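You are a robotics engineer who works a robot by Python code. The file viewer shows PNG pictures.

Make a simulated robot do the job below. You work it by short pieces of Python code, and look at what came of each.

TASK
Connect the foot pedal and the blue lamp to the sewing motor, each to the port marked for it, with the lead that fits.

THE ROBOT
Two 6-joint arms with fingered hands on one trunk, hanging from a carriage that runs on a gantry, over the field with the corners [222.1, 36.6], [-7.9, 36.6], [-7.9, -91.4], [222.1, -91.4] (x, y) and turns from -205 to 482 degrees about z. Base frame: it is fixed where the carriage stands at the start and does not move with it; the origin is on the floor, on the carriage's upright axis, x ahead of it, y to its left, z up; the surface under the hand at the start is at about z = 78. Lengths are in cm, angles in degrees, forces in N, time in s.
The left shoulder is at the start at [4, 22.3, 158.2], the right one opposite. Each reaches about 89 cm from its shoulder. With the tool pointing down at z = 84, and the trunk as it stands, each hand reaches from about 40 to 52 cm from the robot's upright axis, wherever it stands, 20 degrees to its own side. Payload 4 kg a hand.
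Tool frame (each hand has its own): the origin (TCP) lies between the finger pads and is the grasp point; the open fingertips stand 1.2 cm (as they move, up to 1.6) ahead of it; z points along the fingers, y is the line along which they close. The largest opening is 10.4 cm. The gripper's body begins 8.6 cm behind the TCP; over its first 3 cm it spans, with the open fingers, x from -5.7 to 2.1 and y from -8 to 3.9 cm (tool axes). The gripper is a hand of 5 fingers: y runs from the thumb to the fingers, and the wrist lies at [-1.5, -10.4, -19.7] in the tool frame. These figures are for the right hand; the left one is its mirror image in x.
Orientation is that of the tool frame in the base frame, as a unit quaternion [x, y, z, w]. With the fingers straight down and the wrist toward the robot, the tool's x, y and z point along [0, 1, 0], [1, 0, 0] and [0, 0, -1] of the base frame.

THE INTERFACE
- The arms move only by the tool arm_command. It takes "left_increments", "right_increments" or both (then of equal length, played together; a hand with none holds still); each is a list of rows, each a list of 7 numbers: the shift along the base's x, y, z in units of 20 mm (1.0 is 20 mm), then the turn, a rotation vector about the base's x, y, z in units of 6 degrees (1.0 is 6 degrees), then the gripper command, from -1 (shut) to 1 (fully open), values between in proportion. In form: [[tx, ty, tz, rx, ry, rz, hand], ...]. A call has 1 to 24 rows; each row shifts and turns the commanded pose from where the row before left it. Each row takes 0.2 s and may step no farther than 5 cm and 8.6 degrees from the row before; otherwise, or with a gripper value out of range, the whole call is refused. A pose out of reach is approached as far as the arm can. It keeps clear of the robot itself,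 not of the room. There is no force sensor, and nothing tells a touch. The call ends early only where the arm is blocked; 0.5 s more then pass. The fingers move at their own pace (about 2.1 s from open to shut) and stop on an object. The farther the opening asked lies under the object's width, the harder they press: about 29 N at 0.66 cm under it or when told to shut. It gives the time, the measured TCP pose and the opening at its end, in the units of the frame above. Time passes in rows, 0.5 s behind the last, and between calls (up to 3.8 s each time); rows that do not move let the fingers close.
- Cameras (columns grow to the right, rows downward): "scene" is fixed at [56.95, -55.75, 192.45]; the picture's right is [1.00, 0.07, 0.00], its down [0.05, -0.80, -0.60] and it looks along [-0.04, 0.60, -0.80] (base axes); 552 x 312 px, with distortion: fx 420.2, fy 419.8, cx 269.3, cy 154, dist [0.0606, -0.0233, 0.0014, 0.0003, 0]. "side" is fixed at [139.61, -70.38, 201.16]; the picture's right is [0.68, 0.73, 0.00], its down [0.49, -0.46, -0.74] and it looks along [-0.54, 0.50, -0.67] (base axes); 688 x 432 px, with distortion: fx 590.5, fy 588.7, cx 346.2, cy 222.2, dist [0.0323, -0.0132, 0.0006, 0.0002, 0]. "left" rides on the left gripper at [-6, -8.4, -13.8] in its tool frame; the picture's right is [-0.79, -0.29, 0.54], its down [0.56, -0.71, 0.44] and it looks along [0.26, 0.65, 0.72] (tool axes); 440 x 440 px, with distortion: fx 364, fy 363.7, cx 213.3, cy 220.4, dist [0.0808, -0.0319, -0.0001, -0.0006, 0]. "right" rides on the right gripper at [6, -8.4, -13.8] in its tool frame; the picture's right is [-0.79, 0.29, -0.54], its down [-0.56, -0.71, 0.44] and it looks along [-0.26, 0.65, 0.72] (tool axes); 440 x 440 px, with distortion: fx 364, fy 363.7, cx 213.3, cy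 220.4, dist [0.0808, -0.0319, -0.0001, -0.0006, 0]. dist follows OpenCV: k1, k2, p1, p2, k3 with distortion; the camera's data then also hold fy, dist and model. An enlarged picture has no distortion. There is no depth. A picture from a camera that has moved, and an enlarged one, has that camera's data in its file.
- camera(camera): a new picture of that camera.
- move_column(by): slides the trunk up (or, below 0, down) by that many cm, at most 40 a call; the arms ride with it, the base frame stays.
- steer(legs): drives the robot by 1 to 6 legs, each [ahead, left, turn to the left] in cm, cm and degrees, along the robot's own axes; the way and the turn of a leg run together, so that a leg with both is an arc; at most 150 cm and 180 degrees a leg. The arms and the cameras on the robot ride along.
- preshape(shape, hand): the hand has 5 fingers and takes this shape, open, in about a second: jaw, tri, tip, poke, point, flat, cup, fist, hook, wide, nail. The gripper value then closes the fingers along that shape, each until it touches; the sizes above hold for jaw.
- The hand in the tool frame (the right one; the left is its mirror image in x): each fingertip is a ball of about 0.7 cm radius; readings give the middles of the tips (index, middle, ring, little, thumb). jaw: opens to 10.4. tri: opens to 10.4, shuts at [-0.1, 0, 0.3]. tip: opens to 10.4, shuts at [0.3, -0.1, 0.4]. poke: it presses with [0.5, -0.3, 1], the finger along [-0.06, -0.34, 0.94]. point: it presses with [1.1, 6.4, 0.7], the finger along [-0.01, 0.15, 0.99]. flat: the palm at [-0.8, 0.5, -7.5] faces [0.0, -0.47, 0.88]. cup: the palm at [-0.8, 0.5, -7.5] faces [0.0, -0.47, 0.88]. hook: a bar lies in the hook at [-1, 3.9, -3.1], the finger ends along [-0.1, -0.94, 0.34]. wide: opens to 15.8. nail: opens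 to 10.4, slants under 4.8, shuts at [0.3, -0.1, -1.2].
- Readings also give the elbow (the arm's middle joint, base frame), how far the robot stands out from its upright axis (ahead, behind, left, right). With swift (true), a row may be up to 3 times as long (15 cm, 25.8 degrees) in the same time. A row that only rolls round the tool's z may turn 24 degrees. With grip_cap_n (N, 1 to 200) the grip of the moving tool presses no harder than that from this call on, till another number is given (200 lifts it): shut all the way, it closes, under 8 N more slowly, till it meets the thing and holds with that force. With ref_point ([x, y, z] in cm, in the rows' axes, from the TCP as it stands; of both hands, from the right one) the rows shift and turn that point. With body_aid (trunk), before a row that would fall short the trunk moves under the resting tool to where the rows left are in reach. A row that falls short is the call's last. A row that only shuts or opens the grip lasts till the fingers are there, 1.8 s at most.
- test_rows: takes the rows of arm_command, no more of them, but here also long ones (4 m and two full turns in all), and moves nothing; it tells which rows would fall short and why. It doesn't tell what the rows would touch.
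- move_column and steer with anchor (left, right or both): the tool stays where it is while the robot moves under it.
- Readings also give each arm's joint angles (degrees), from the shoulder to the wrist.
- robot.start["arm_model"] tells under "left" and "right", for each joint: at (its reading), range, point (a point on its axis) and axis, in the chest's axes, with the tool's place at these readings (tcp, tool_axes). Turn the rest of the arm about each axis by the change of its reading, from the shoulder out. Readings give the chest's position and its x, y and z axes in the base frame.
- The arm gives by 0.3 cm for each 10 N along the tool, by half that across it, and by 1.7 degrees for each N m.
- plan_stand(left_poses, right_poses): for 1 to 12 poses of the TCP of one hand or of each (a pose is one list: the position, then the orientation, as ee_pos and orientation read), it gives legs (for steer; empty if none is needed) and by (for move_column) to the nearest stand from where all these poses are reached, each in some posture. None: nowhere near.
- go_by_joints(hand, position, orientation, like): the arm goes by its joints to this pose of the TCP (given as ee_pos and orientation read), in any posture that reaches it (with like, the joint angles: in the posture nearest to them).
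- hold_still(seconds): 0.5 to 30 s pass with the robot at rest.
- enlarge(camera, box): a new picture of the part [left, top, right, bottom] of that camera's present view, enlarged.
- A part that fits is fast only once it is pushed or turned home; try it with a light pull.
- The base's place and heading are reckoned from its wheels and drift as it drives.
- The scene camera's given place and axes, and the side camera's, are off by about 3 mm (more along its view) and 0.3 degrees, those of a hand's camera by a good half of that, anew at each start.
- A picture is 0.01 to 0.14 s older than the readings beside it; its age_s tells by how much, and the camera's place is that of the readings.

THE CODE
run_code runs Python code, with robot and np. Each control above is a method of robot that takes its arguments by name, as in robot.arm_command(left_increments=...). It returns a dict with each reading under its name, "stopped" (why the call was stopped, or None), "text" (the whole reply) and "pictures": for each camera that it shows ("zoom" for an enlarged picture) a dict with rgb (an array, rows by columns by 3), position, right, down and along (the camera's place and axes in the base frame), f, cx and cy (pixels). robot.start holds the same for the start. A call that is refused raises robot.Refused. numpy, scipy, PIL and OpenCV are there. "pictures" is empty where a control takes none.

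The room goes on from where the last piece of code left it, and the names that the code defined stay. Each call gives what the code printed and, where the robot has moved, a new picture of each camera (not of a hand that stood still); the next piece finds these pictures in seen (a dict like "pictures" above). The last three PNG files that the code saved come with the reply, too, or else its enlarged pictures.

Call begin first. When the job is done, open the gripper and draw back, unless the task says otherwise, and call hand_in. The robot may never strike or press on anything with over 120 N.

Request:
begin()

```text
The code runs in /workdir/runs/start0.
clock: 0.0
left_ee_pos: [53.24, 32.29, 114.76]
left_orientation: [0.707, 0.707, 0.0, 0.0]
left_gripper_width: 10.36
left_shape: jaw
left_fingertips: [[-1.08, 5.74, 0.29], [1.08, 5.94, 0.48], [3.15, 5.85, 0.02], [5.48, 5.41, -1.72], [-0.09, -5.97, 0.18]]
left_joint angles: [10.2, 9.8, 0.0, 102.6, 9.0, -75.6, 2.2]
left_elbow: [13.2, 28.1, 125.41]
right_ee_pos: [61.79, -11.48, 98.02]
right_orientation: [0.707, 0.707, 0.0, 0.0]
right_gripper_width: 10.35
right_shape: jaw
right_fingertips: [[1.14, 5.8, 0.29], [-1.06, 5.98, 0.42], [-3.09, 5.95, 0.01], [-5.46, 5.55, -1.87], [0.02, -5.91, 0.15]]
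right_joint angles: [28.7, -14.6, 0.0, 38.8, -27.0, -33.1, 21.0]
right_elbow: [22.28, -13.79, 130.27]
trunk travel left (down, up): [-75.5, 4.5]
robot x, y, heading: [0.1, 0.1, 0.1]
stands out: [69.4, 9.4, 38.5, 29.1]
chest position: [0.0, -0.07, 158.06]
chest axes: [[1.0, 0.0, 0.0], [0.0, 1.0, 0.0], [0.0, 0.0, 1.0]]
at 0 s; pictures: scene, right, left, side
```

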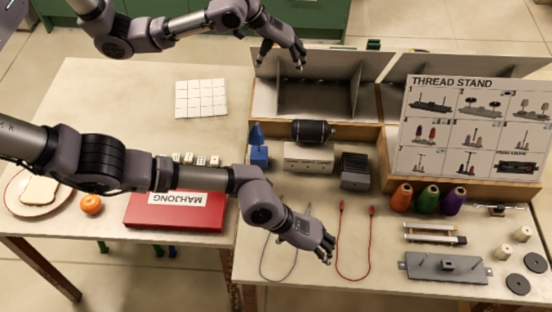

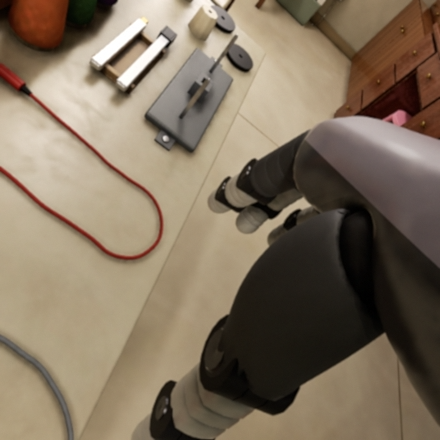

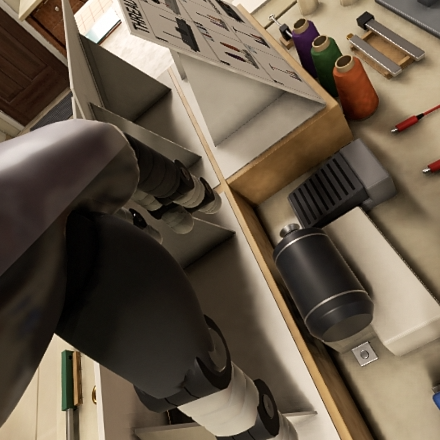

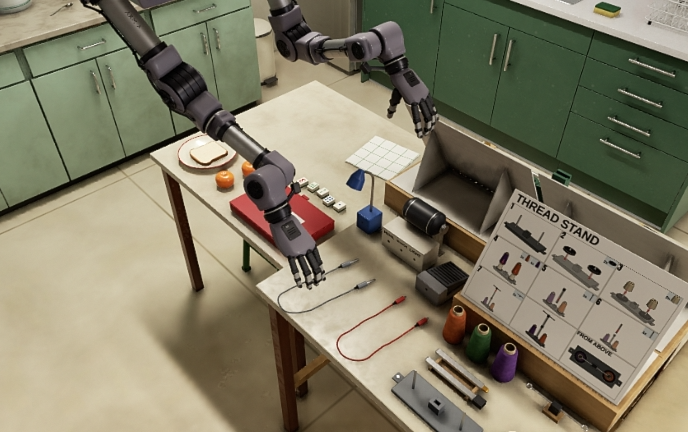

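```python
from PIL import Image
import cv2, json
def save(p,name):
    Image.fromarray(np.asarray(p['rgb']).astype(np.uint8)).save(name)
r=robot.enlarge(camera='scene',box=[235,110,385,215]); save(r['pictures']['zoom'],'a.png')
print({k:v for k,v in r['pictures']['zoom'].items() if k!='rgb'}, r['pictures']['zoom']['rgb'].shape)
r=robot.enlarge(camera='side',box=[335,160,485,320]); save(r['pictures']['zoom'],'b.png')
r=robot.enlarge(camera='side',box=[265,245,445,375]); save(r['pictures']['zoom'],'c.png')
print(robot.start.keys()); print(robot.start['arm_model'])
print({k:{a:b for a,b in v.items() if a!='rgb'} for k,v in robot.start['pictures'].items()})
```

```text
{'position': array([ 56.95, -55.75, 192.45]), 'right': array([0.9979, 0.0654, 0.    ]), 'down': array([ 0.0524, -0.7986, -0.5996]), 'along': array([-0.0392,  0.5983, -0.8003]), 'f': 1259.5, 'cx': 154.7, 'cy': 131.7, 'age_s': 0.097} (315, 552, 3)
dict_keys(['stopped', 'text', 'clock', 'left_ee_pos', 'left_orientation', 'left_gripper_width', 'left_shape', 'left_fingertips', 'left_joint angles', 'left_elbow', 'right_ee_pos', 'right_orientation', 'right_gripper_width', 'right_shape', 'right_fingertips', 'right_joint angles', 'right_elbow', 'trunk travel left (down, up)', 'robot x, y, heading', 'stands out', 'chest position', 'chest axes', 'pictures', 'arm_model'])
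{'left': {'at': [10.19, 9.77, 0.0, 102.58, 8.99, -75.61, 2.19], 'range': [[-66.0, 170.0], [-23.0, 147.0], [0.0, 0.0], [2.0, 144.0], [-164.0, 164.0], [-115.0, 115.0], [-172.0, 172.0]], 'point': [[4.0, 15.23, 0.0], [4.0, 22.3, 0.0], [5.8, 24.05, -10.01], [12.98, 28.14, -32.84], [23.26, 28.27, -31.79], [42.83, 33.75, -23.59], [46.14, 33.75, -27.98]], 'axis': [[0.0, -1.0, 0.0], [0.9842, 0.0, 0.177], [0.0, 0.0, 0.0], [0.03, -0.9855, -0.167], [-0.9226, 0.037, -0.384], [-0.0305, -0.9993, -0.023], [-0.6018, 0.0, 0.7986]], 'slides': [False, False, False, False, False, False, False], 'tcp': [53.28, 32.25, -43.31], 'tool_axes': [[-0.0001, 1.0, 0.0], [1.0, 0.0001, 0.0], [0.0, 0.0, -1.0]]}, 'right': {'at': [28.67, -14.56, 0.0, 38.79, -27.05, -33.15, 20.98], 'range': [[-66.0, 170.0], [-23.0, 147.0], [0.0, 0.0], [2.0, 144.0], [-164.0, 164.0], [-115.0, 115.0], [-172.0, 172.0]], 'point': [[4.0, -15.24, 0.0], [4.0, -22.3, 0.0], [8.79, -19.7, -8.77], [22.64, -13.65, -27.77], [30.46, -11.23, -34.08], [51.39, -12.96, -40.32], [54.71, -12.96, -44.71]], 'axis': [[0.0, -1.0, 0.0], [-0.8774, 0.0, -0.4798], [0.0, 0.0, 0.0], [0.1206, -0.9679, -0.2206], [0.9116, 0.196, -0.3613], [0.2861, -0.9337, 0.2155], [0.6019, 0.0001, -0.7986]], 'slides': [False, False, False, False, False, False, False], 'tcp': [61.84, -11.46, -60.05], 'tool_axes': [[-0.0002, 1.0, 0.0], [1.0, 0.0002, 0.0001], [0.0001, 0.0, -1.0]]}}
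{'scene': {'position': array([ 56.95, -55.75, 192.45]), 'right': array([0.9979, 0.0654, 0.    ]), 'down': array([ 0.0524, -0.7986, -0.5996]), 'along': array([-0.0392,  0.5983, -0.8003]), 'f': 420.2, 'cx': 269.3, 'cy': 154.0, 'fy': 419.8, 'dist': array([ 0.0606, -0.0233,  0.0014,  0.0003,  0.    ]), 'model': 'radial', 'age_s': 0.097}, 'right': {'position': array([ 53.43,  -5.42, 112.05]), 'right': array([ 0.2896, -0.7884,  0.5428]), 'down': array([-0.706 , -0.5588, -0.4351]), 'along': array([ 0.6464, -0.2572, -0.7184]), 'f': 364.0, 'cx': 213.3, 'cy': 220.4, 'fy': 363.7, 'dist': array([ 0.0808, -0.0319, -0.0001, -0.0006,  0.    ]), 'model': 'radial', 'age_s': 0.101}, 'left': {'position': array([ 44.85,  26.26, 128.7 ]), 'right': array([-0.2886, -0.7891, -0.5422]), 'down': array([-0.7067,  0.5577, -0.4354]), 'along': array([ 0.646 ,  0.2575, -0.7185]), 'f': 364.0, 'cx': 213.3, 'cy': 220.4, 'fy': 363.7, 'dist': array([ 0.0808, -0.0319, -0.0001, -0.0006,  0.    ]), 'model': 'radial', 'age_s': 0.089}, 'side': {'position': array([139.61, -70.38, 201.16]), 'right': array([0.6836, 0.7299, 0.    ]), 'down': array([ 0.4923, -0.461 , -0.7383]), 'along': array([-0.5389,  0.5047, -0.6745]), 'f': 590.5, 'cx': 346.2, 'cy': 222.2, 'fy': 588.7, 'dist': array([ 0.0323, -0.0132,  0.0006,  0.0002,  0.    ]), 'model': 'radial', 'age_s': 0.092}}
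at 0 s; pictures: a.png, b.png, c.png
```

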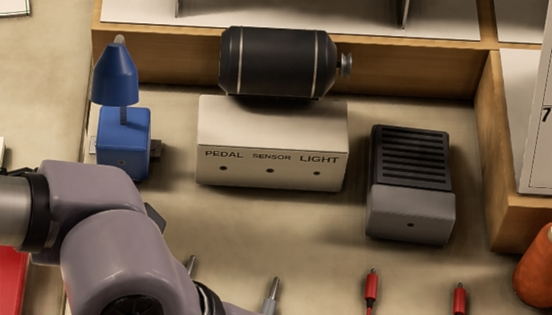

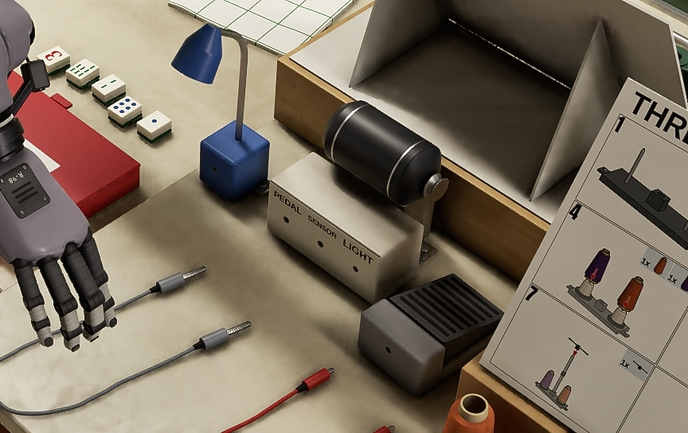

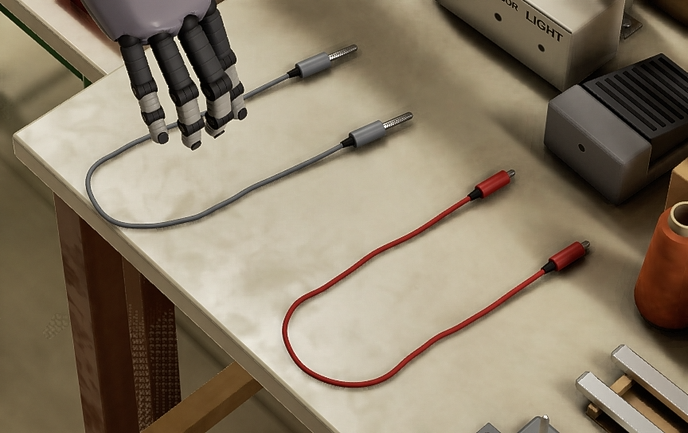

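```python
r=robot.enlarge(camera='side',box=[345,195,475,310]); save(r['pictures']['zoom'],'a.png')
r=robot.enlarge(camera='side',box=[330,245,440,335]); save(r['pictures']['zoom'],'b.png')
r=robot.enlarge(camera='scene',box=[245,135,375,195]); save(r['pictures']['zoom'],'c.png')
```

```text
at 0 s; pictures: a.png, b.png, c.png
```

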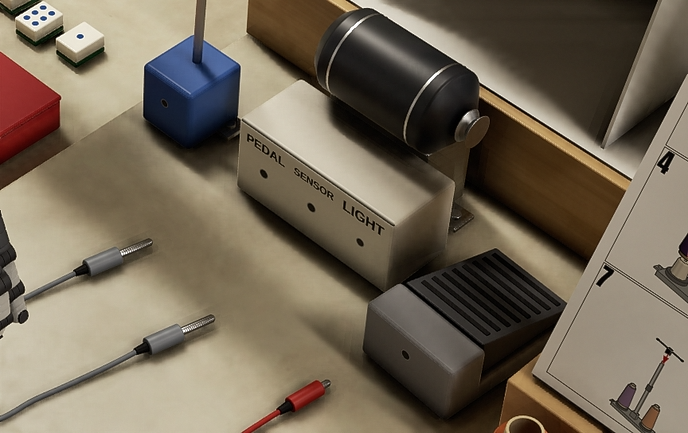

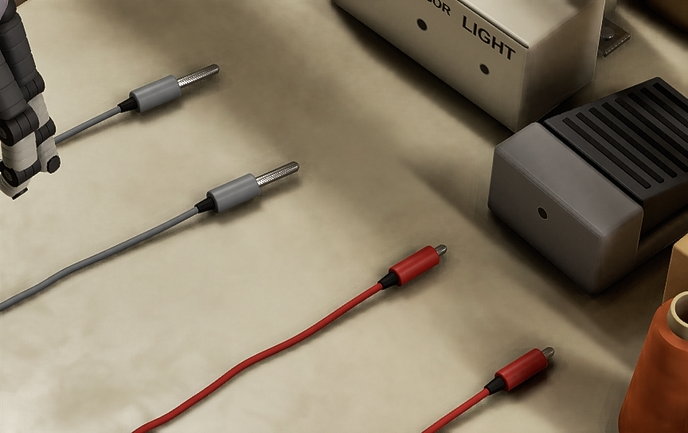

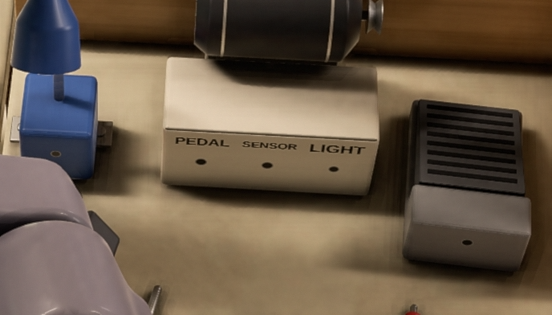

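```python
from scipy.spatial.transform import Rotation as Rot
np.set_printoptions(precision=2,suppress=True,linewidth=160)
Z={}
def zoom(cam,box,name):
    p=robot.enlarge(camera=cam,box=box)['pictures']['zoom']; Z[name]=p; save(p,name+'.png'); return p
def KD(p):
    K=np.array([[p['f'],0,p['cx']],[0,p.get('fy',p['f']),p['cy']],[0,0,1.]])
    D=np.array(p.get('dist',np.zeros(5)),float)
    return K,D
def RM(p):
    M=np.array([p['right'],p['down'],p['along']],float).T
    u,s,vt=np.linalg.svd(M); return u@vt
def ray(p,uv):
    K,D=KD(p)
    x=cv2.undistortPoints(np.array([[uv]],float),K,D)[0,0]
    d=RM(p)@np.array([x[0],x[1],1.]); return np.array(p['position'],float),d/np.linalg.norm(d)
def proj(p,P):
    K,D=KD(p); P=np.atleast_2d(np.array(P,float))
    c=(P-np.array(p['position']))@RM(p)
    o=cv2.projectPoints(c.reshape(-1,1,3),np.zeros(3),np.zeros(3),K,D)[0].reshape(-1,2)
    return o if len(o)>1 else o[0]
def tri(*obs):
    A=np.zeros((3,3));b=np.zeros(3);rs=[]
    for p,uv in obs:
        o,d=ray(p,uv);M=np.eye(3)-np.outer(d,d);A+=M;b+=M@o;rs.append((o,M))
    X=np.linalg.solve(A,b)
    return X,np.array([np.linalg.norm(M@(X-o)) for o,M in rs])
def onplane(p,uv,ax,val):
    o,d=ray(p,uv);return o+d*(val-o[ax])/d[ax]
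s1=zoom('side',[345,195,475,310],'s1')
c1=zoom('scene',[245,135,375,195],'c1')
for n,a,b in [('PEDAL',(263,173),(201,161.5)),('SENSOR',(311.5,207.5),(267,165)),('LIGHT',(360,242),(333,169)),('lamp',(164,103),(55.5,154)),('pedal',(405.5,354.5),(467,242.5)),
 ('box TL',(240,120),(163,129)),('box TR',(391,226),(379,139)),('box BR',(386,293),(371,196)),('grey2 tip',(214,318),(157,287)),('red1 tip',(329,382),(414,305))]:
    print(n,*tri((s1,a),(c1,b)))
s2=zoom('side',[335,160,485,320],'s2'); c2=zoom('scene',[235,110,385,215],'c2')
for n,a,b in [('shade top',(214,29),(120,42)),('shade rim c',(194,70),(115,92)),('neck base',(240,140),(124,118)),('grey1 tip',(205,268),(194,256)),('red2 tip',(392,428),(459,283))]:
    print(n,*tri((s2,a),(c2,b)))
```

```text
PEDAL [59.18 21.67 82.9 ] [0.15 0.15]
SENSOR [64.12 21.81 82.69] [0.15 0.15]
LIGHT [69.04 21.78 82.7 ] [0.15 0.15]
lamp [48.26 21.73 82.8 ] [0.13 0.13]
pedal [78.65 15.87 82.75] [0.14 0.14]
box TL [56.23 22.01 86.24] [0.18 0.18]
box TR [71.93 21.54 86.86] [0.29 0.29]
box BR [72.2  21.47 79.87] [0.14 0.14]
grey2 tip [56.29 20.56 65.46] [0.64 0.64]
red1 tip [75.1  12.13 79.77] [0.17 0.17]
shade top [ 48.63  20.97 102.94] [0.36 0.36]
shade rim c [48.27 18.5  98.67] [0.26 0.26]
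neck base [48.25 25.84 84.82] [0.39 0.39]
grey1 tip [56.56 12.31 80.05] [0.12 0.12]
red2 tip [83.83 11.02 79.61] [0.22 0.22]
at 0 s; pictures: c1.png, s2.png, c2.png
```

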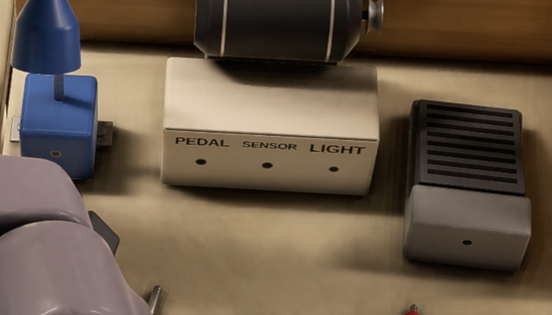

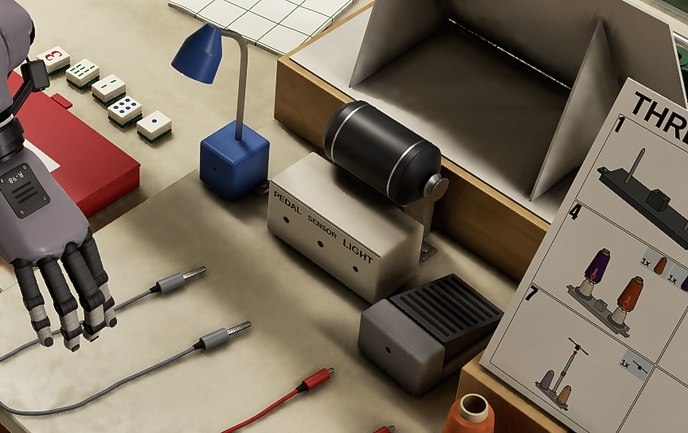

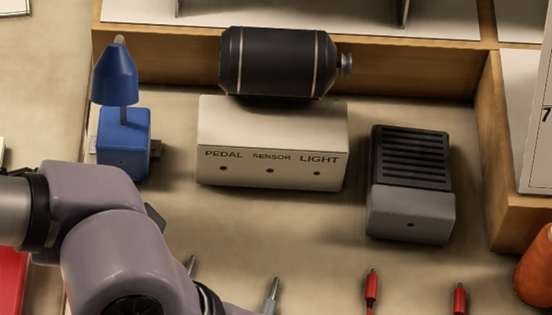

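```python
last={}
def upd(r):
    global last
    last=r
    return r
def st(r=None,h='right'):
    r=r or last
    print(h,'pos',r[h+'_ee_pos'],'q',r[h+'_orientation'],'w',r[h+'_gripper_width'],'stopped',r['stopped'],'t',r.get('clock'))
    print('   joints',r[h+'_joint angles'],'tips',r[h+'_fingertips'])
def gval(w): return float(np.clip(w/10.4*2-1,-1,1))
for sh in ['tri','tip','nail']:
    r=upd(robot.preshape(shape=sh,hand='right')); print(sh); st()
    for w in [3.0,1.2]:
        r=upd(robot.arm_command(right_increments=[[0,0,0,0,0,0,gval(w)]]*2)); st()
    save(r['pictures']['right'],sh+'_r.png')
    p=zoom('side',[265,210,365,300],sh+'_s')
    a=Image.open(sh+'_r.png'); b=Image.open(sh+'_s.png'); im=Image.new('RGB',(a.width+b.width,440)); im.paste(a,(0,0)); im.paste(b,(a.width,0)); im.save(sh+'_both.png')
print(r['text'])
for sh in ['tri','tip','nail']: Image.open(sh+'_both.png').save(sh+'_b2.png')
```

```text
tri
right pos [61.79, -11.49, 98.03] q [0.707, 0.707, 0.0, 0.0] w 10.4 stopped None t 0.9
   joints [28.7, -14.6, 0.0, 38.8, -27.1, -33.2, 21.0] tips [[1.14, 5.8, 0.29], [-1.06, 5.98, 0.42], [-2.61, -0.81, -4.96], [-4.21, -1.07, -5.56], [0.02, -5.91, 0.15]]
right pos [61.79, -11.48, 98.02] q [0.707, 0.707, 0.0, 0.0] w 2.71 stopped None t 3.2
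   joints [28.7, -14.6, 0.0, 38.8, -27.0, -33.1, 21.0] tips [[0.71, 2.24, 0.42], [-0.96, 2.1, 0.36], [-2.61, -0.7, -5.54], [-4.18, -1.03, -6.2], [0.0, -2.23, 0.28]]
right pos [61.79, -11.48, 98.03] q [0.707, 0.707, 0.0, 0.0] w 1.04 stopped None t 4.5
   joints [28.7, -14.6, 0.0, 38.8, -27.0, -33.1, 21.0] tips [[0.51, 1.2, 0.45], [-1.06, 1.2, 0.39], [-2.55, -0.78, -5.6], [-4.23, -0.86, -6.23], [0.03, -1.03, 0.24]]
Traceback (most recent call last):
  File "code4", line 16, in <module>
    save(r['pictures']['right'],sh+'_r.png')
         ~~~~~~~~~~~~~^^^^^^^^^
KeyError: 'right'
at 4 s; pictures: scene, right, side
```

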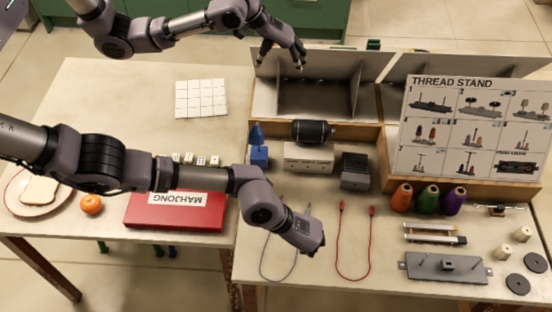

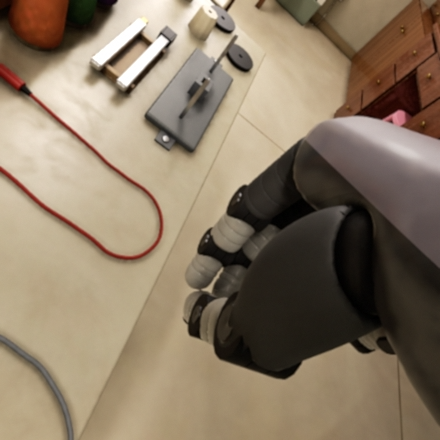

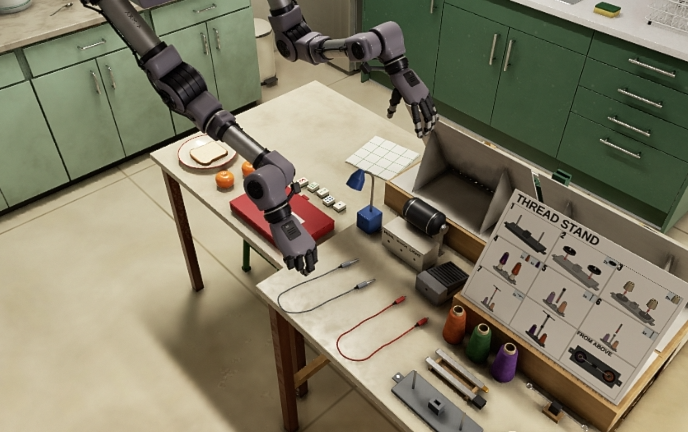

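```python
def cam(c,name=None):
    p=robot.camera(camera=c)['pictures'][c]
    if name: Z[name]=p; save(p,name+'.png')
    return p
def pair(names,out):
    ims=[Image.fromarray(np.asarray(Z[n]['rgb']).astype(np.uint8)) for n in names]
    im=Image.new('RGB',(sum(i.width for i in ims),max(i.height for i in ims)));x=0
    for i in ims: im.paste(i,(x,0));x+=i.width
    im.save(out+'.png')
def zq(cam_,box,name):
    p=robot.enlarge(camera=cam_,box=box)['pictures']['zoom']; Z[name]=p; return p
for sh in ['tri','tip','nail']:
    if sh!='tri':
        r=upd(robot.preshape(shape=sh,hand='right')); print(sh); st()
        for w in [3.0,1.2]:
            r=upd(robot.arm_command(right_increments=[[0,0,0,0,0,0,gval(w)]]*2)); st()
    zq('right',[130,190,290,350],'a'); zq('side',[270,225,340,295],'b'); pair(['a','b'],sh)
print(r['text'])
```

```text
tip
right pos [61.79, -11.48, 98.03] q [0.707, 0.707, 0.0, 0.0] w 9.73 stopped None t 5.4
   joints [28.7, -14.6, 0.0, 38.8, -27.1, -33.2, 21.0] tips [[0.97, 5.43, 0.43], [-1.01, -0.31, -4.51], [-2.55, -0.78, -5.6], [-4.23, -1.0, -6.3], [0.0, -5.9, 0.23]]
right pos [61.79, -11.48, 98.02] q [0.707, 0.707, 0.0, 0.0] w 2.56 stopped None t 7.8
   joints [28.7, -14.6, 0.0, 38.8, -27.0, -33.1, 21.0] tips [[0.73, 2.1, 0.48], [-1.04, -0.39, -4.69], [-2.56, -0.66, -5.51], [-4.23, -1.0, -6.3], [-0.01, -2.37, 0.32]]
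right pos [61.79, -11.48, 98.02] q [0.707, 0.707, 0.0, 0.0] w 1.29 stopped None t 9.7
   joints [28.7, -14.6, 0.0, 38.8, -27.0, -33.1, 21.0] tips [[0.68, 1.17, 0.41], [-1.04, -0.39, -4.69], [-2.56, -0.66, -5.51], [-4.23, -1.0, -6.3], [-0.07, -1.42, 0.29]]
nail
right pos [61.79, -11.48, 98.03] q [0.707, 0.707, 0.0, 0.0] w 9.75 stopped None t 10.6
   joints [28.7, -14.6, 0.0, 38.8, -27.0, -33.1, 21.0] tips [[1.13, 5.66, 0.42], [-1.04, -0.39, -4.69], [-2.56, -0.66, -5.51], [-4.23, -1.0, -6.3], [-0.05, -5.92, 0.28]]
right pos [61.79, -11.48, 98.02] q [0.707, 0.707, 0.0, 0.0] w 2.98 stopped None t 12.9
   joints [28.7, -14.6, 0.0, 38.8, -27.0, -33.1, 21.0] tips [[0.78, 2.07, -1.23], [-1.04, -0.39, -4.69], [-2.56, -0.66, -5.51], [-4.23, -1.0, -6.3], [0.06, -2.27, -1.29]]
right pos [61.79, -11.48, 98.02] q [0.707, 0.707, 0.0, 0.0] w 1.16 stopped None t 14.5
   joints [28.7, -14.6, 0.0, 38.8, -27.0, -33.1, 21.0] tips [[0.7, 1.21, -1.18], [-1.04, -0.39, -4.69], [-2.56, -0.66, -5.51], [-4.23, -1.0, -6.3], [0.06, -1.41, -1.34]]
clock: 14.5
left_ee_pos: [53.24, 32.29, 114.76]
left_orientation: [0.707, 0.707, 0.0, 0.0]
left_gripper_width: 10.36
left_shape: jaw
left_fingertips: [[-1.08, 5.74, 0.29], [1.08, 5.94, 0.48], [3.15, 5.85, 0.02], [5.48, 5.41, -1.72], [-0.09, -5.97, 0.18]]
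left_joint angles: [10.2, 9.8, 0.0, 102.6, 9.0, -75.6, 2.2]
left_elbow: [13.2, 28.1, 125.41]
right_ee_pos: [61.79, -11.48, 98.02]
right_orientation: [0.707, 0.707, 0.0, 0.0]
right_gripper_width: 1.16
right_shape: nail
right_fingertips: [[0.7, 1.21, -1.18], [-1.04, -0.39, -4.69], [-2.56, -0.66, -5.51], [-4.23, -1.0, -6.3], [0.06, -1.41, -1.34]]
right_joint angles: [28.7, -14.6, 0.0, 38.8, -27.0, -33.1, 21.0]
right_elbow: [22.28, -13.79, 130.27]
right joints allow a turn about the tool's z of: [40.0, -50.0]
trunk travel left (down, up): [-75.5, 4.5]
robot x, y, heading: [0.1, 0.1, 0.1]
stands out: [67.4, 9.4, 38.5, 29.1]
chest position: [0.0, -0.07, 158.06]
chest axes: [[1.0, 0.0, 0.0], [0.0, 1.0, 0.0], [0.0, 0.0, 1.0]]
at 14 s; pictures: scene, side, tri.png, tip.png, nail.png
```

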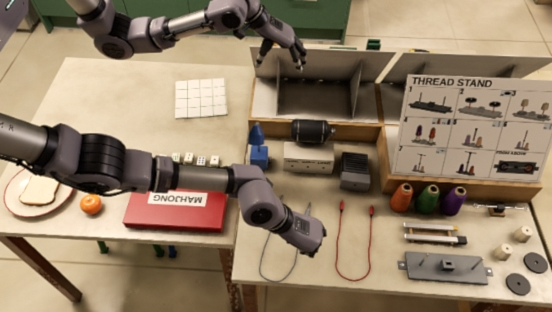

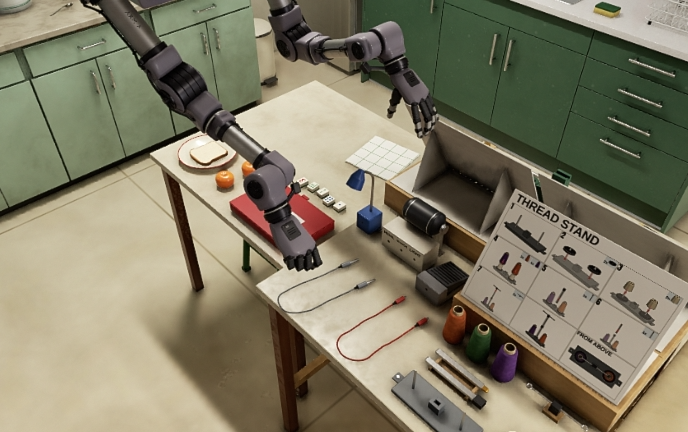

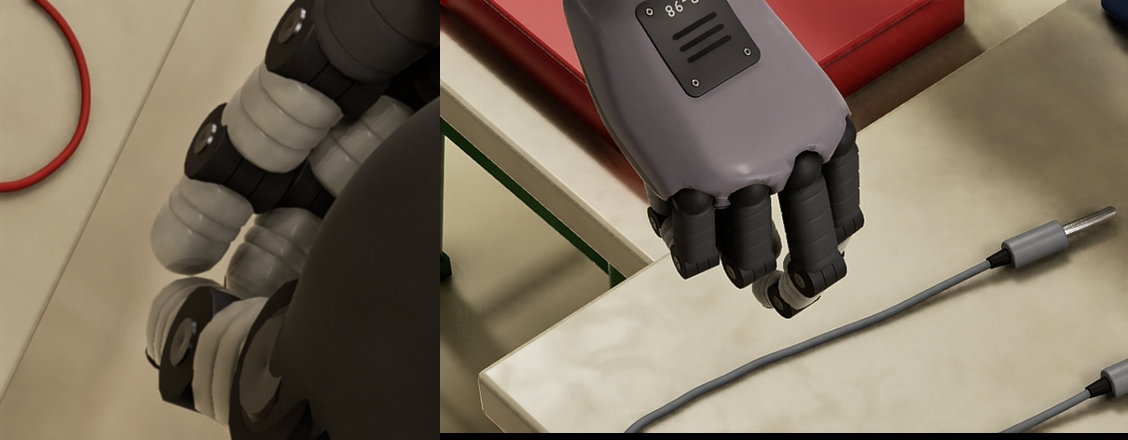

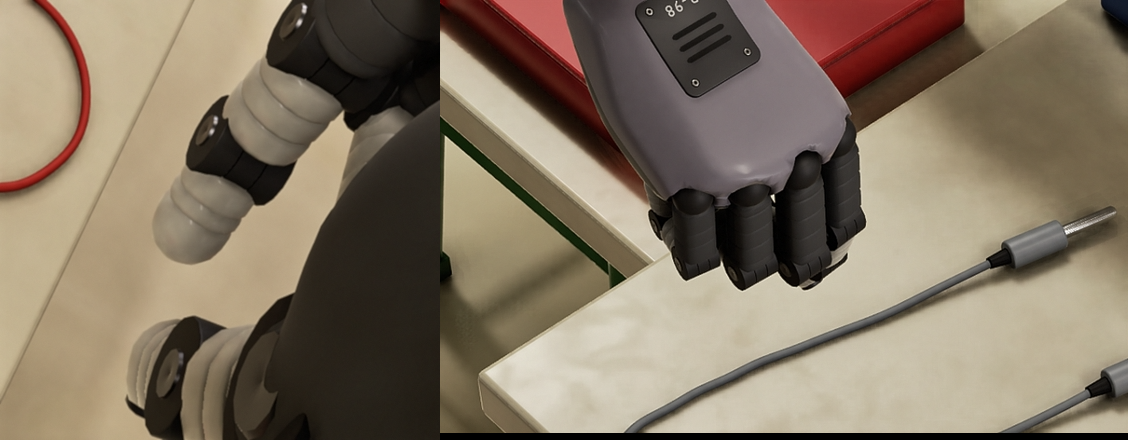

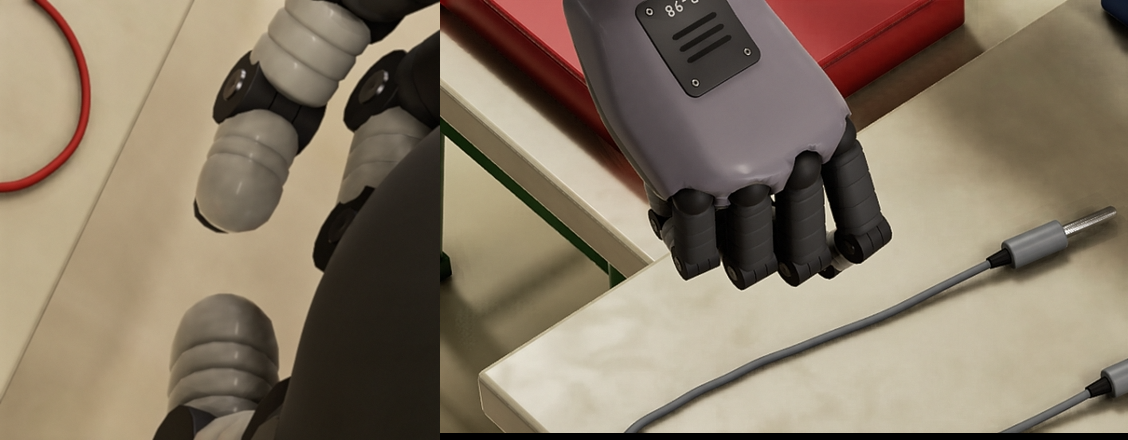

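```python
from scipy.optimize import least_squares
AM=robot.start['arm_model']
def fk(h,q,full=False):
    m=AM[h];R=np.eye(3);t=np.zeros(3);pts=[]
    for i in range(7):
        a=np.array(m['axis'][i],float);p=np.array(m['point'][i],float)
        pts.append(R@p+t)
        if np.linalg.norm(a)<1e-6: continue
        Ri=Rot.from_rotvec(a/np.linalg.norm(a)*np.radians(q[i]-m['at'][i])).as_matrix()
        t=R@(p-Ri@p)+t;R=R@Ri
    P=R@np.array(m['tcp'])+t;O=R@np.array(m['tool_axes']).T
    return (P,O,np.array(pts)) if full else (P,O)
IDX=[0,1,3,4,5,6]
def ik(h,P,O,stand,q0=None):
    x,y,hd,cz=stand;Rz=Rot.from_euler('z',hd,degrees=True).as_matrix()
    Pc=Rz.T@(np.array(P)-[x,y,cz]);Oc=Rz.T@O
    rg=np.array(AM[h]['range'])[IDX]
    q0=np.array(AM[h]['at'] if q0 is None else q0,float)
    def f(v):
        q=np.zeros(7);q[IDX]=v;p,o=fk(h,q)
        return np.r_[p-Pc,20*Rot.from_matrix(o@Oc.T).as_rotvec()]
    s=least_squares(f,np.clip(q0[IDX],rg[:,0]+.1,rg[:,1]-.1),bounds=(rg[:,0],rg[:,1]),max_nfev=60)
    q=np.zeros(7);q[IDX]=s.x
    return q,np.linalg.norm(s.fun),np.min(np.minimum(s.x-rg[:,0],rg[:,1]-s.x))
O0=np.array([[0,1,0],[1,0,0],[0,0,-1.]])
def ori(tilt=0,roll=0,yaw=0):
    # tilt: fingers toward +y ; roll: wrist toward -x (about the plug axis); yaw about z
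    return Rot.from_euler('z',yaw,degrees=True).as_matrix()@Rot.from_euler('y',-roll,degrees=True).as_matrix()@Rot.from_euler('x',tilt,degrees=True).as_matrix()@O0
print(ori(15,0)[:,2],ori(0,30)[:,2])
poses=[([56.5,8,80],ori(12)),([84,8,80],ori(12)),([48.3,20,82.8],ori(12,30)),([69,20,82.8],ori(12,25)),([78.6,14,82.8],ori(12,20)),([60,5,95],ori(45,0)),([84,8,92],ori(12))]
for stand in [(10,20,0,140),(15,25,0,140),(15,30,0,135),(10,30,0,130),(15,20,0,135),(20,30,0,145),(15,36,-15,135)]:
    print(stand)
    for P,O in poses:
        q,e,m=ik('right',P,O,stand);print('  ',P,np.round(q),round(e,2),round(m))
```

```text
[ 0.    0.26 -0.97] [ 0.5   0.   -0.87]
(10, 20, 0, 140)
   [56.5, 8, 80] [ -2. -16.   0.  85.  -4. -46.  -0.] 0.0 7
   [84, 8, 80] [ 49.  -9.   0.  10.  -1. -16.  11.] 6.05 8
   [48.3, 20, 82.8] [-24. -23.   0.  80. -82.  13.  66.] 2.62 0
   [69, 20, 82.8] [  12.  -12.    0.   52. -154.    3.  152.] 0.13 10
   [78.6, 14, 82.8] [ 36. -14.   0.  24. -21.  -3.  23.] 1.11 9
   [60, 5, 95] [  1.   5.   0. 105.  43. -64.  14.] 0.0 28
   [84, 8, 92] [ 59. -10.   0.  11.   1. -31.  10.] 0.45 9
(15, 25, 0, 140)
   [56.5, 8, 80] [-11. -10.   0.  96.   4. -48.  -3.] 0.0 13
   [84, 8, 80] [ 48.  -5.   0.  12.  11. -20.  -2.] 2.03 10
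   [48.3, 20, 82.8] [-32. -23.   0.  86. -60.  17.  42.] 0.85 0
   [69, 20, 82.8] [  1. -22.   0.  72.  -7. -12.  -6.] 0.0 1
   [78.6, 14, 82.8] [ 20. -12.   0.  54.  -1. -17.   1.] 0.0 11
   [60, 5, 95] [ -8.  18.   0. 112.  53. -59.  16.] 0.0 32
   [84, 8, 92] [ 38.  -6.   0.  53.   4. -53.   5.] 0.0 17
(15, 30, 0, 135)
   [56.5, 8, 80] [-12.  -2.   0. 106.  10. -58.   1.] 0.0 21
   [84, 8, 80] [ 45.  -1.   0.  27.  15. -36.  -5.] 0.0 22
   [48.3, 20, 82.8] [-38. -23.   0. 118.  44. -23. -57.] 0.44 0
   [69, 20, 82.8] [ -2. -19.   0.  89.   2. -26. -12.] 0.0 4
   [78.6, 14, 82.8] [ 16.  -8.   0.  71.   7. -30.  -4.] 0.0 15
   [60, 5, 95] [ -9.  33.   0. 117.  62. -55.  25.] 0.0 27
   [84, 8, 92] [ 38.  -1.   0.  63.  10. -63.   3.] 0.0 22
(10, 30, 0, 130)
   [56.5, 8, 80] [ -3.  -2.   0. 107.   9. -67.   3.] 0.0 21
   [84, 8, 80] [ 57.  -1.   0.  13.  15. -32.  -5.] 1.08 11
   [48.3, 20, 82.8] [-31. -23.   0. 122.  32. -31. -44.] 1.79 0
   [69, 20, 82.8] [  6. -19.   0.  88.  -2. -33.  -7.] 0.0 4
   [78.6, 14, 82.8] [ 25.  -8.   0.  67.   5. -35.  -1.] 0.0 15
   [60, 5, 95] [  2.  31.   0. 115.  61. -64.  29.] 0.0 29
   [84, 8, 92] [ 50.  -1.   0.  49.  10. -62.   3.] 0.0 22
(15, 20, 0, 135)
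   [56.5, 8, 80] [-11. -21.   0. 103.  -5. -55.  -5.] 0.0 2
   [84, 8, 80] [ 46. -10.   0.  22.  -0. -31.   9.] 0.0 13
   [48.3, 20, 82.8] [ -37.  -23.    0.  105.  102.  -20. -114.] 4.35 0
   [69, 20, 82.8] [  1. -23.   0.  82.  18. -23. -28.] 3.94 0
   [78.6, 14, 82.8] [ 18. -19.   0.  62. -13. -24.   7.] 0.0 4
   [60, 5, 95] [ -6.   7.   0. 121.  42. -70.  21.] 0.0 23
   [84, 8, 92] [ 38. -12.   0.  60.  -3. -60.   9.] 0.0 11
(20, 30, 0, 145)
   [56.5, 8, 80] [-16.  -1.   0.  92.  14. -39.  -5.] 0.0 22
   [84, 8, 80] [ 42.  -1.   0.  14.  26. -19. -17.] 1.49 12
   [48.3, 20, 82.8] [-34. -17.   0.  80. -35.  22.  23.] 0.0 6
   [69, 20, 82.8] [ -5. -15.   0.  76.  20. -10. -26.] 0.0 8
   [78.6, 14, 82.8] [ 13.  -7.   0.  58.  18. -15. -15.] 0.0 16
   [60, 5, 95] [-17.  28.   0. 108.  67. -47.   7.] 0.0 36
   [84, 8, 92] [ 28.  -1.   0.  61.  11. -52.   0.] 0.0 22
(15, 36, -15, 135)
   [56.5, 8, 80] [  1.  -6.   0.  96.  15. -64. -15.] 0.0 17
   [84, 8, 80] [ 53. -10.   0.  13.  16. -26. -16.] 4.39 11
   [48.3, 20, 82.8] [-30. -20.   0. 115.  43. -36. -57.] 0.0 3
   [69, 20, 82.8] [  6. -22.   0.  82.  17. -33. -33.] 0.0 1
   [78.6, 14, 82.8] [ 28. -14.   0.  54.  19. -30. -25.] 0.0 9
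   [60, 5, 95] [ 12.  16.   0. 100.  61. -77.   7.] 0.0 38
   [84, 8, 92] [ 61. -10.   0.  18.  14. -45. -11.] 0.0 13
at 14 s; pictures: none, as the robot has not moved
```

```python
poses=[([56.5,8,80],ori(12)),([84,8,80],ori(12)),([48.3,20,82.8],ori(12,25)),([59,20,82.8],ori(12,25)),([69,20,82.8],ori(12,25)),([78.6,14,82.8],ori(12,25)),([60,5,95],ori(45,0)),([84,8,92],ori(12))]
for stand in [(16,36,0,130),(18,36,0,128),(16,36,0,124),(15,36,5,130),(18,32,8,130)]:
    print(stand)
    for P,O in poses:
        q,e,m=ik('right',P,O,stand,[0,-10,0,90,10,-40,0]);el=fk('right',q,True)[2][3]+[stand[0],stand[1],stand[3]];print('  ',P,np.round(q),round(e,2),round(m),el)
for P in [[45,35,140],[40,35,135],[50,35,142]]:
  for rl in [0,30,60]:
    print(P,rl,ik('left',P,ori(0,rl),(0,0,0,158)))
```

```text
(16, 36, 0, 130)
   [56.5, 8, 80] [-15.  13.   0. 116.  19. -63.   9.] 0.0 28 [14.51  6.24 96.72]
   [84, 8, 80] [ 38.   5.   0.  50.  19. -52.  -5.] 0.0 28 [ 43.28  10.51 104.67]
   [48.3, 20, 82.8] [-40. -19.   0. 130.  24. -34. -32.] 0.0 4 [  1.62  24.95 103.  ]
   [59, 20, 82.8] [-21. -16.   0. 118.  12. -38. -19.] 0.0 7 [11.08 23.28 98.03]
   [69, 20, 82.8] [ -4. -13.   0. 103.   7. -37. -10.] 0.0 10 [20.5  21.15 96.27]
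   [78.6, 14, 82.8] [ 12.  -1.   0.  85.  16. -35.  -6.] 0.0 22 [29.87 14.32 96.9 ]
   [60, 5, 95] [-16.  58.   0. 120.  79. -39.  29.] 0.0 24 [ 18.03 -15.56 111.74]
   [84, 8, 92] [ 38.   6.   0.  72.  17. -72.   2.] 0.0 29 [ 43.27   9.94 104.74]
(18, 36, 0, 128)
   [56.5, 8, 80] [-18.  14.   0. 122.  19. -65.  11.] 0.0 22 [14.52  5.12 95.38]
   [84, 8, 80] [ 32.   6.   0.  63.  18. -59.  -2.] 0.0 29 [ 42.72  10.21 100.58]
   [48.3, 20, 82.8] [-44. -21.   0. 135.  25. -36. -35.] 0.0 2 [  2.05  26.27 102.75]
   [59, 20, 82.8] [-24. -18.   0. 124.  12. -41. -21.] 0.0 5 [11.41 24.55 96.96]
   [69, 20, 82.8] [ -7. -14.   0. 109.   7. -41. -11.] 0.0 9 [20.74 22.1  94.51]
   [78.6, 14, 82.8] [  8.  -1.   0.  93.  14. -39.  -5.] 0.0 22 [29.9  14.43 94.38]
   [60, 5, 95] [-27.  75.   0. 125.  82. -22.  36.] 0.0 19 [ 20.59 -19.47 118.44]
   [84, 8, 92] [ 35.   7.   0.  80.  17. -78.   4.] 0.0 30 [ 43.97   9.57 101.67]
(16, 36, 0, 124)
   [56.5, 8, 80] [-13.  16.   0. 126.  20. -72.  14.] 0.0 18 [15.25  4.33 91.09]
   [84, 8, 80] [ 36.   6.   0.  63.  17. -63.  -1.] 0.0 29 [42.7  10.22 98.19]
   [48.3, 20, 82.8] [-40. -23.   0. 141.  21. -45. -31.] 0.49 0 [ 2.04 27.15 97.73]
   [59, 20, 82.8] [-20. -21.   0. 128.   8. -49. -19.] 0.0 2 [12.03 25.82 92.65]
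   [69, 20, 82.8] [ -3. -15.   0. 112.   4. -48.  -9.] 0.0 8 [21.29 22.65 90.66]
   [78.6, 14, 82.8] [ 12.  -1.   0.  95.  12. -45.  -3.] 0.0 22 [30.25 14.5  91.02]
   [60, 5, 95] [-23.  81.   0. 126.  85. -22.  41.] 0.0 18 [ 20.67 -20.29 117.86]
   [84, 8, 92] [ 41.   7.   0.  78.  16. -81.   4.] 0.0 30 [ 44.57   9.71 100.05]
(15, 36, 5, 130)
   [56.5, 8, 80] [-19.  20.   0. 117.  20. -58.  18.] 0.0 27 [11.25  2.2  98.36]
   [84, 8, 80] [ 34.  11.   0.  55.  22. -53.  -2.] 0.0 34 [ 40.45   7.29 103.69]
   [48.3, 20, 82.8] [-41. -16.   0. 130.  18. -29. -22.] 0.0 7 [ -0.4   23.23 103.05]
   [59, 20, 82.8] [-22. -11.   0. 118.   7. -34.  -8.] 0.0 12 [ 8.97 20.49 97.65]
   [69, 20, 82.8] [ -6.  -7.   0. 104.   4. -35.  -1.] 0.0 16 [18.5  18.   95.73]
   [78.6, 14, 82.8] [  9.   4.   0.  87.  14. -33.   1.] 0.0 27 [27.43 11.06 96.6 ]
   [60, 5, 95] [-35.  83.   0. 121.  87.  -8.  35.] 0.0 23 [ 19.19 -20.49 125.03]
   [84, 8, 92] [ 35.  13.   0.  75.  20. -73.   6.] 0.0 36 [ 40.51   6.04 104.08]
(18, 32, 8, 130)
   [56.5, 8, 80] [-26.  13.   0. 123.  12. -58.  19.] 0.0 21 [10.02  1.69 98.6 ]
   [84, 8, 80] [ 23.  10.   0.  71.  18. -57.   7.] 0.0 33 [ 38.24   3.48 100.15]
   [48.3, 20, 82.8] [-48. -23.   0. 132.  28. -26. -36.] 0.81 0 [  0.56  23.15 106.48]
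   [59, 20, 82.8] [-29. -20.   0. 122.   5. -31. -14.] 0.0 3 [  9.24  21.74 100.24]
   [69, 20, 82.8] [-12. -13.   0. 108.  -2. -33.  -0.] 0.0 10 [18.07 17.63 96.61]
   [78.6, 14, 82.8] [  2.   1.   0.  94.   6. -33.   7.] 0.0 24 [26.32  8.92 95.73]
   [60, 5, 95] [-46.  75.   0. 114. -19.   6. 130.] 0.84 20 [ 17.9  -23.61 121.81]
   [84, 8, 92] [ 26.  13.   0.  89.  18. -77.  12.] 0.0 36 [ 39.44   2.04 101.18]
[45, 35, 140] 0 (array([  21.08,   40.77,    0.  ,  137.82,   42.21, -110.83,   31.18]), np.float64(1.83824742323069e-14), np.float64(4.173234195659887))
[45, 35, 140] 30 (array([-19.94,  68.36,   0.  , 144.  ,   2.39, -56.9 ,  66.64]), np.float64(1.3655080660365606), np.float64(4.668891051551327e-09))
[45, 35, 140] 60 (array([-43.23,  80.82,   0.  , 127.5 , -68.72, -55.43, 132.12]), np.float64(0.5485154709276229), np.float64(16.501295404658975))
[40, 35, 135] 0 (array([ -3.68,  67.16,   0.  , 144.  ,  46.57, -82.74,  48.62]), np.float64(1.1894651538292482), np.float64(2.842170943040401e-14))
[40, 35, 135] 30 (array([-37.22,  63.68,   0.  , 144.  , -19.91, -52.22,  75.65]), np.float64(2.4085115182581323), np.float64(2.842170943040401e-14))
[40, 35, 135] 60 (array([-58.8 ,  85.51,   0.  , 125.63, -78.69, -68.49, 141.15]), np.float64(0.249593210125429), np.float64(7.197301802878478))
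[50, 35, 142] 0 (array([  31.65,   29.88,    0.  ,  127.17,   34.44, -115.  ,   20.16]), np.float64(0.6789548927755811), np.float64(1.4210854715202004e-14))
[50, 35, 142] 30 (array([  3.05,  45.83,   0.  , 139.94,  19.6 , -69.88,  35.77]), np.float64(2.8109999349431327e-14), np.float64(4.06463583166834))
[50, 35, 142] 60 (array([-18.45,  48.66,   0.  , 125.32, -48.  , -25.73,  90.75]), np.float64(1.3748851692659702e-10), np.float64(18.67827215815724))
at 14 s; pictures: none, as the robot has not moved
```

```python
G={'right':gval(1.2),'left':1.0}
def pose(h='right'):
    return np.array(last[h+'_ee_pos'],float),Rot.from_quat(last[h+'_orientation']).as_matrix()
def rows_to(P0,O0_,P,O,g,step=2.0,astep=5.0):
    d=np.array(P,float)-P0;rv=np.degrees(Rot.from_matrix(O@O0_.T).as_rotvec())
    n=max(1,int(np.ceil(np.linalg.norm(d)/step)),int(np.ceil(np.linalg.norm(rv)/astep)))
    return [list(map(float,np.r_[d/n/2,rv/n/6,g]))]*n
def play(h,rows,**kw):
    for i in range(0,len(rows),24):
        r=upd(robot.arm_command(**{h+'_increments':rows[i:i+24]},**kw))
        if r['stopped']: print('STOPPED',r['stopped']);break
    return r
def move(P=None,O=None,h='right',step=2.0,astep=5.0,g=None,quiet=False,**kw):
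    P0,Oc=pose(h)
    if P is None:P=P0
    if O is None:O=Oc
    if g is not None:G[h]=g
    r=play(h,rows_to(P0,Oc,P,O,G[h],step,astep),**kw)
    P1,O1=pose(h)
    if not quiet: print(h,'at',P1,'err',P1-P,'ang',np.degrees(Rot.from_matrix(O1@O.T).as_rotvec()),'w',r[h+'_gripper_width'],'q',np.round(r[h+'_joint angles']))
    return r
upd(robot.preshape(shape='tri',hand='right'));G['right']=gval(3)
move([55,35,140],ori(0,35),'left',step=3)
move([47,-35,124],ori(0,0),'right',step=3)
r=upd(robot.steer(legs=[[16,36,0],[0,0,5]]));print(r['text'])
```

```text
left at [ 55.16  34.91 140.17] err [ 0.16 -0.09  0.17] ang [-0.05 -0.23  0.15] w 10.39 q [  9.  29.   0. 130.  14. -65.  21.]
right at [ 61.3  -12.22  98.95] err [ 14.3   22.78 -25.05] ang [0. 0. 0.] w 7.03 q [ 26. -14.   0.  45. -24. -36.  17.]
clock: 22.0
left_ee_pos: [67.71, 75.64, 139.97]
left_orientation: [0.642, 0.704, 0.223, 0.205]
left_gripper_width: 10.39
left_shape: jaw
left_fingertips: [[-1.08, 5.74, 0.29], [1.08, 5.94, 0.48], [3.15, 5.85, 0.02], [5.48, 5.41, -1.72], [-0.09, -5.97, 0.18]]
left_joint angles: [8.9, 29.4, 0.0, 130.1, 14.1, -64.5, 20.7]
left_elbow: [23.91, 75.67, 129.06]
right_ee_pos: [78.18, 29.31, 98.9]
right_orientation: [0.674, 0.739, 0.0, 0.0]
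right_gripper_width: 3.19
right_shape: tri
right_fingertips: [[0.89, 2.2, 0.4], [-0.97, 2.2, 0.39], [-2.56, -0.66, -5.51], [-4.23, -1.0, -6.3], [0.02, -2.36, 0.37]]
right_joint angles: [26.4, -14.4, 0.0, 44.7, -24.5, -36.3, 17.4]
right_elbow: [38.6, 24.18, 129.88]
trunk travel left (down, up): [-75.5, 4.5]
robot x, y, heading: [15.79, 36.17, 5.3]
stands out: [67.4, 9.4, 46.5, 29.1]
chest position: [16.01, 35.8, 158.11]
chest axes: [[0.9959, 0.0908, 0.0], [-0.0908, 0.9959, 0.0], [0.0, 0.0, 1.0]]
at 22 s; pictures: scene, right, left, side
```

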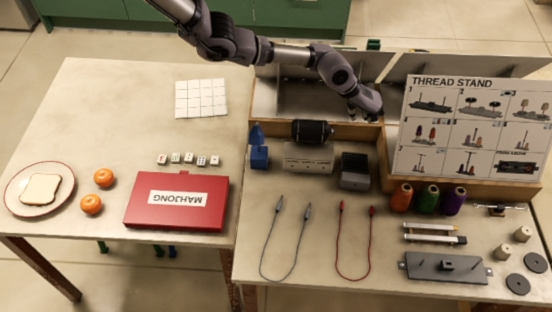

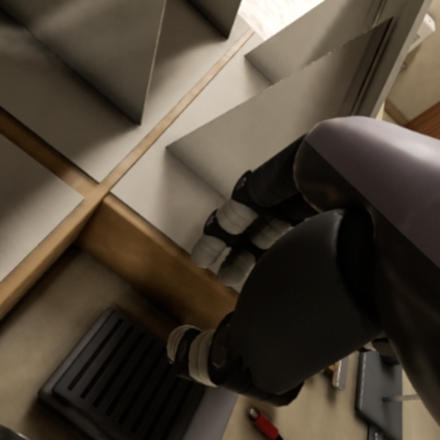

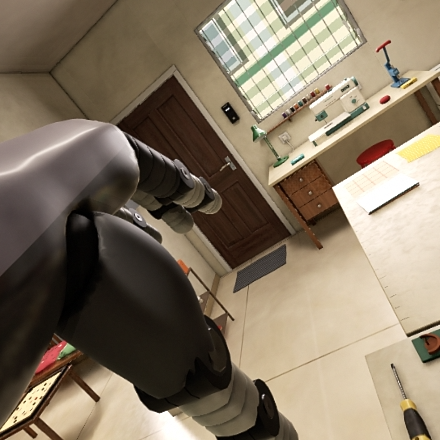

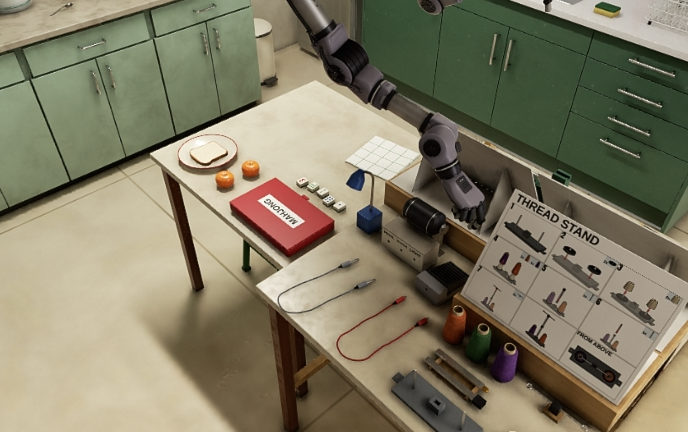

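```python
def play(h,rows,**kw):
    for i in range(0,len(rows),24):
        r=upd(robot.arm_command(**{h+'_increments':rows[i:i+24]},**kw))
        head=r['text'].split('clock:')[0].strip()
        if head: print('MSG',head)
        if r['stopped']: print('STOPPED',r['stopped']);break
    return r
def move(P=None,O=None,h='right',step=2.0,astep=5.0,g=None,quiet=False,tol=1.0,**kw):
    P0,Oc=pose(h)
    if P is None:P=P0
    if O is None:O=Oc
    P=np.array(P,float)
    if g is not None:G[h]=g
    r=play(h,rows_to(P0,Oc,P,O,G[h],step,astep),**kw)
    P1,O1=pose(h);ae=np.degrees(Rot.from_matrix(O1@O.T).as_rotvec())
    if not quiet: print(h,'at',P1,'err',P1-P,'ang',ae,'w',r[h+'_gripper_width'],'q',np.round(r[h+'_joint angles']))
    if np.linalg.norm(P1-P)>tol or np.linalg.norm(ae)>4 or r['stopped']:
        print(r['text']);raise RuntimeError('short')
    return r
P0,Oc=pose()
rows=rows_to(P0,Oc,[75,20,110],Oc,G['right'],3)+rows_to(np.array([75,20,110.]),Oc,[66,2,124],ori(),G['right'],3)
print(robot.test_rows(right_increments=rows)['text'])
```

```text
right hand would fall short: row 1, 2, 3, 4, 5, 6, 7, 8, 9, 10, 11, 12, 13, 14 (row 1: the arm would meet the robot's body; short by 3.0 cm and 0.0 degrees; another posture of the arm reaches the last pose; with body_aid the robot looks for a place from which the rows are in reach)
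right fingertips at the last pose, as now bent (base frame): [[68.2, 2.8, 123.6], [68.2, 1.0, 123.6], [65.3, -0.6, 129.5], [65.0, -2.2, 130.2], [63.7, 2.0, 123.7]]
at 22 s; pictures: scene, side
```

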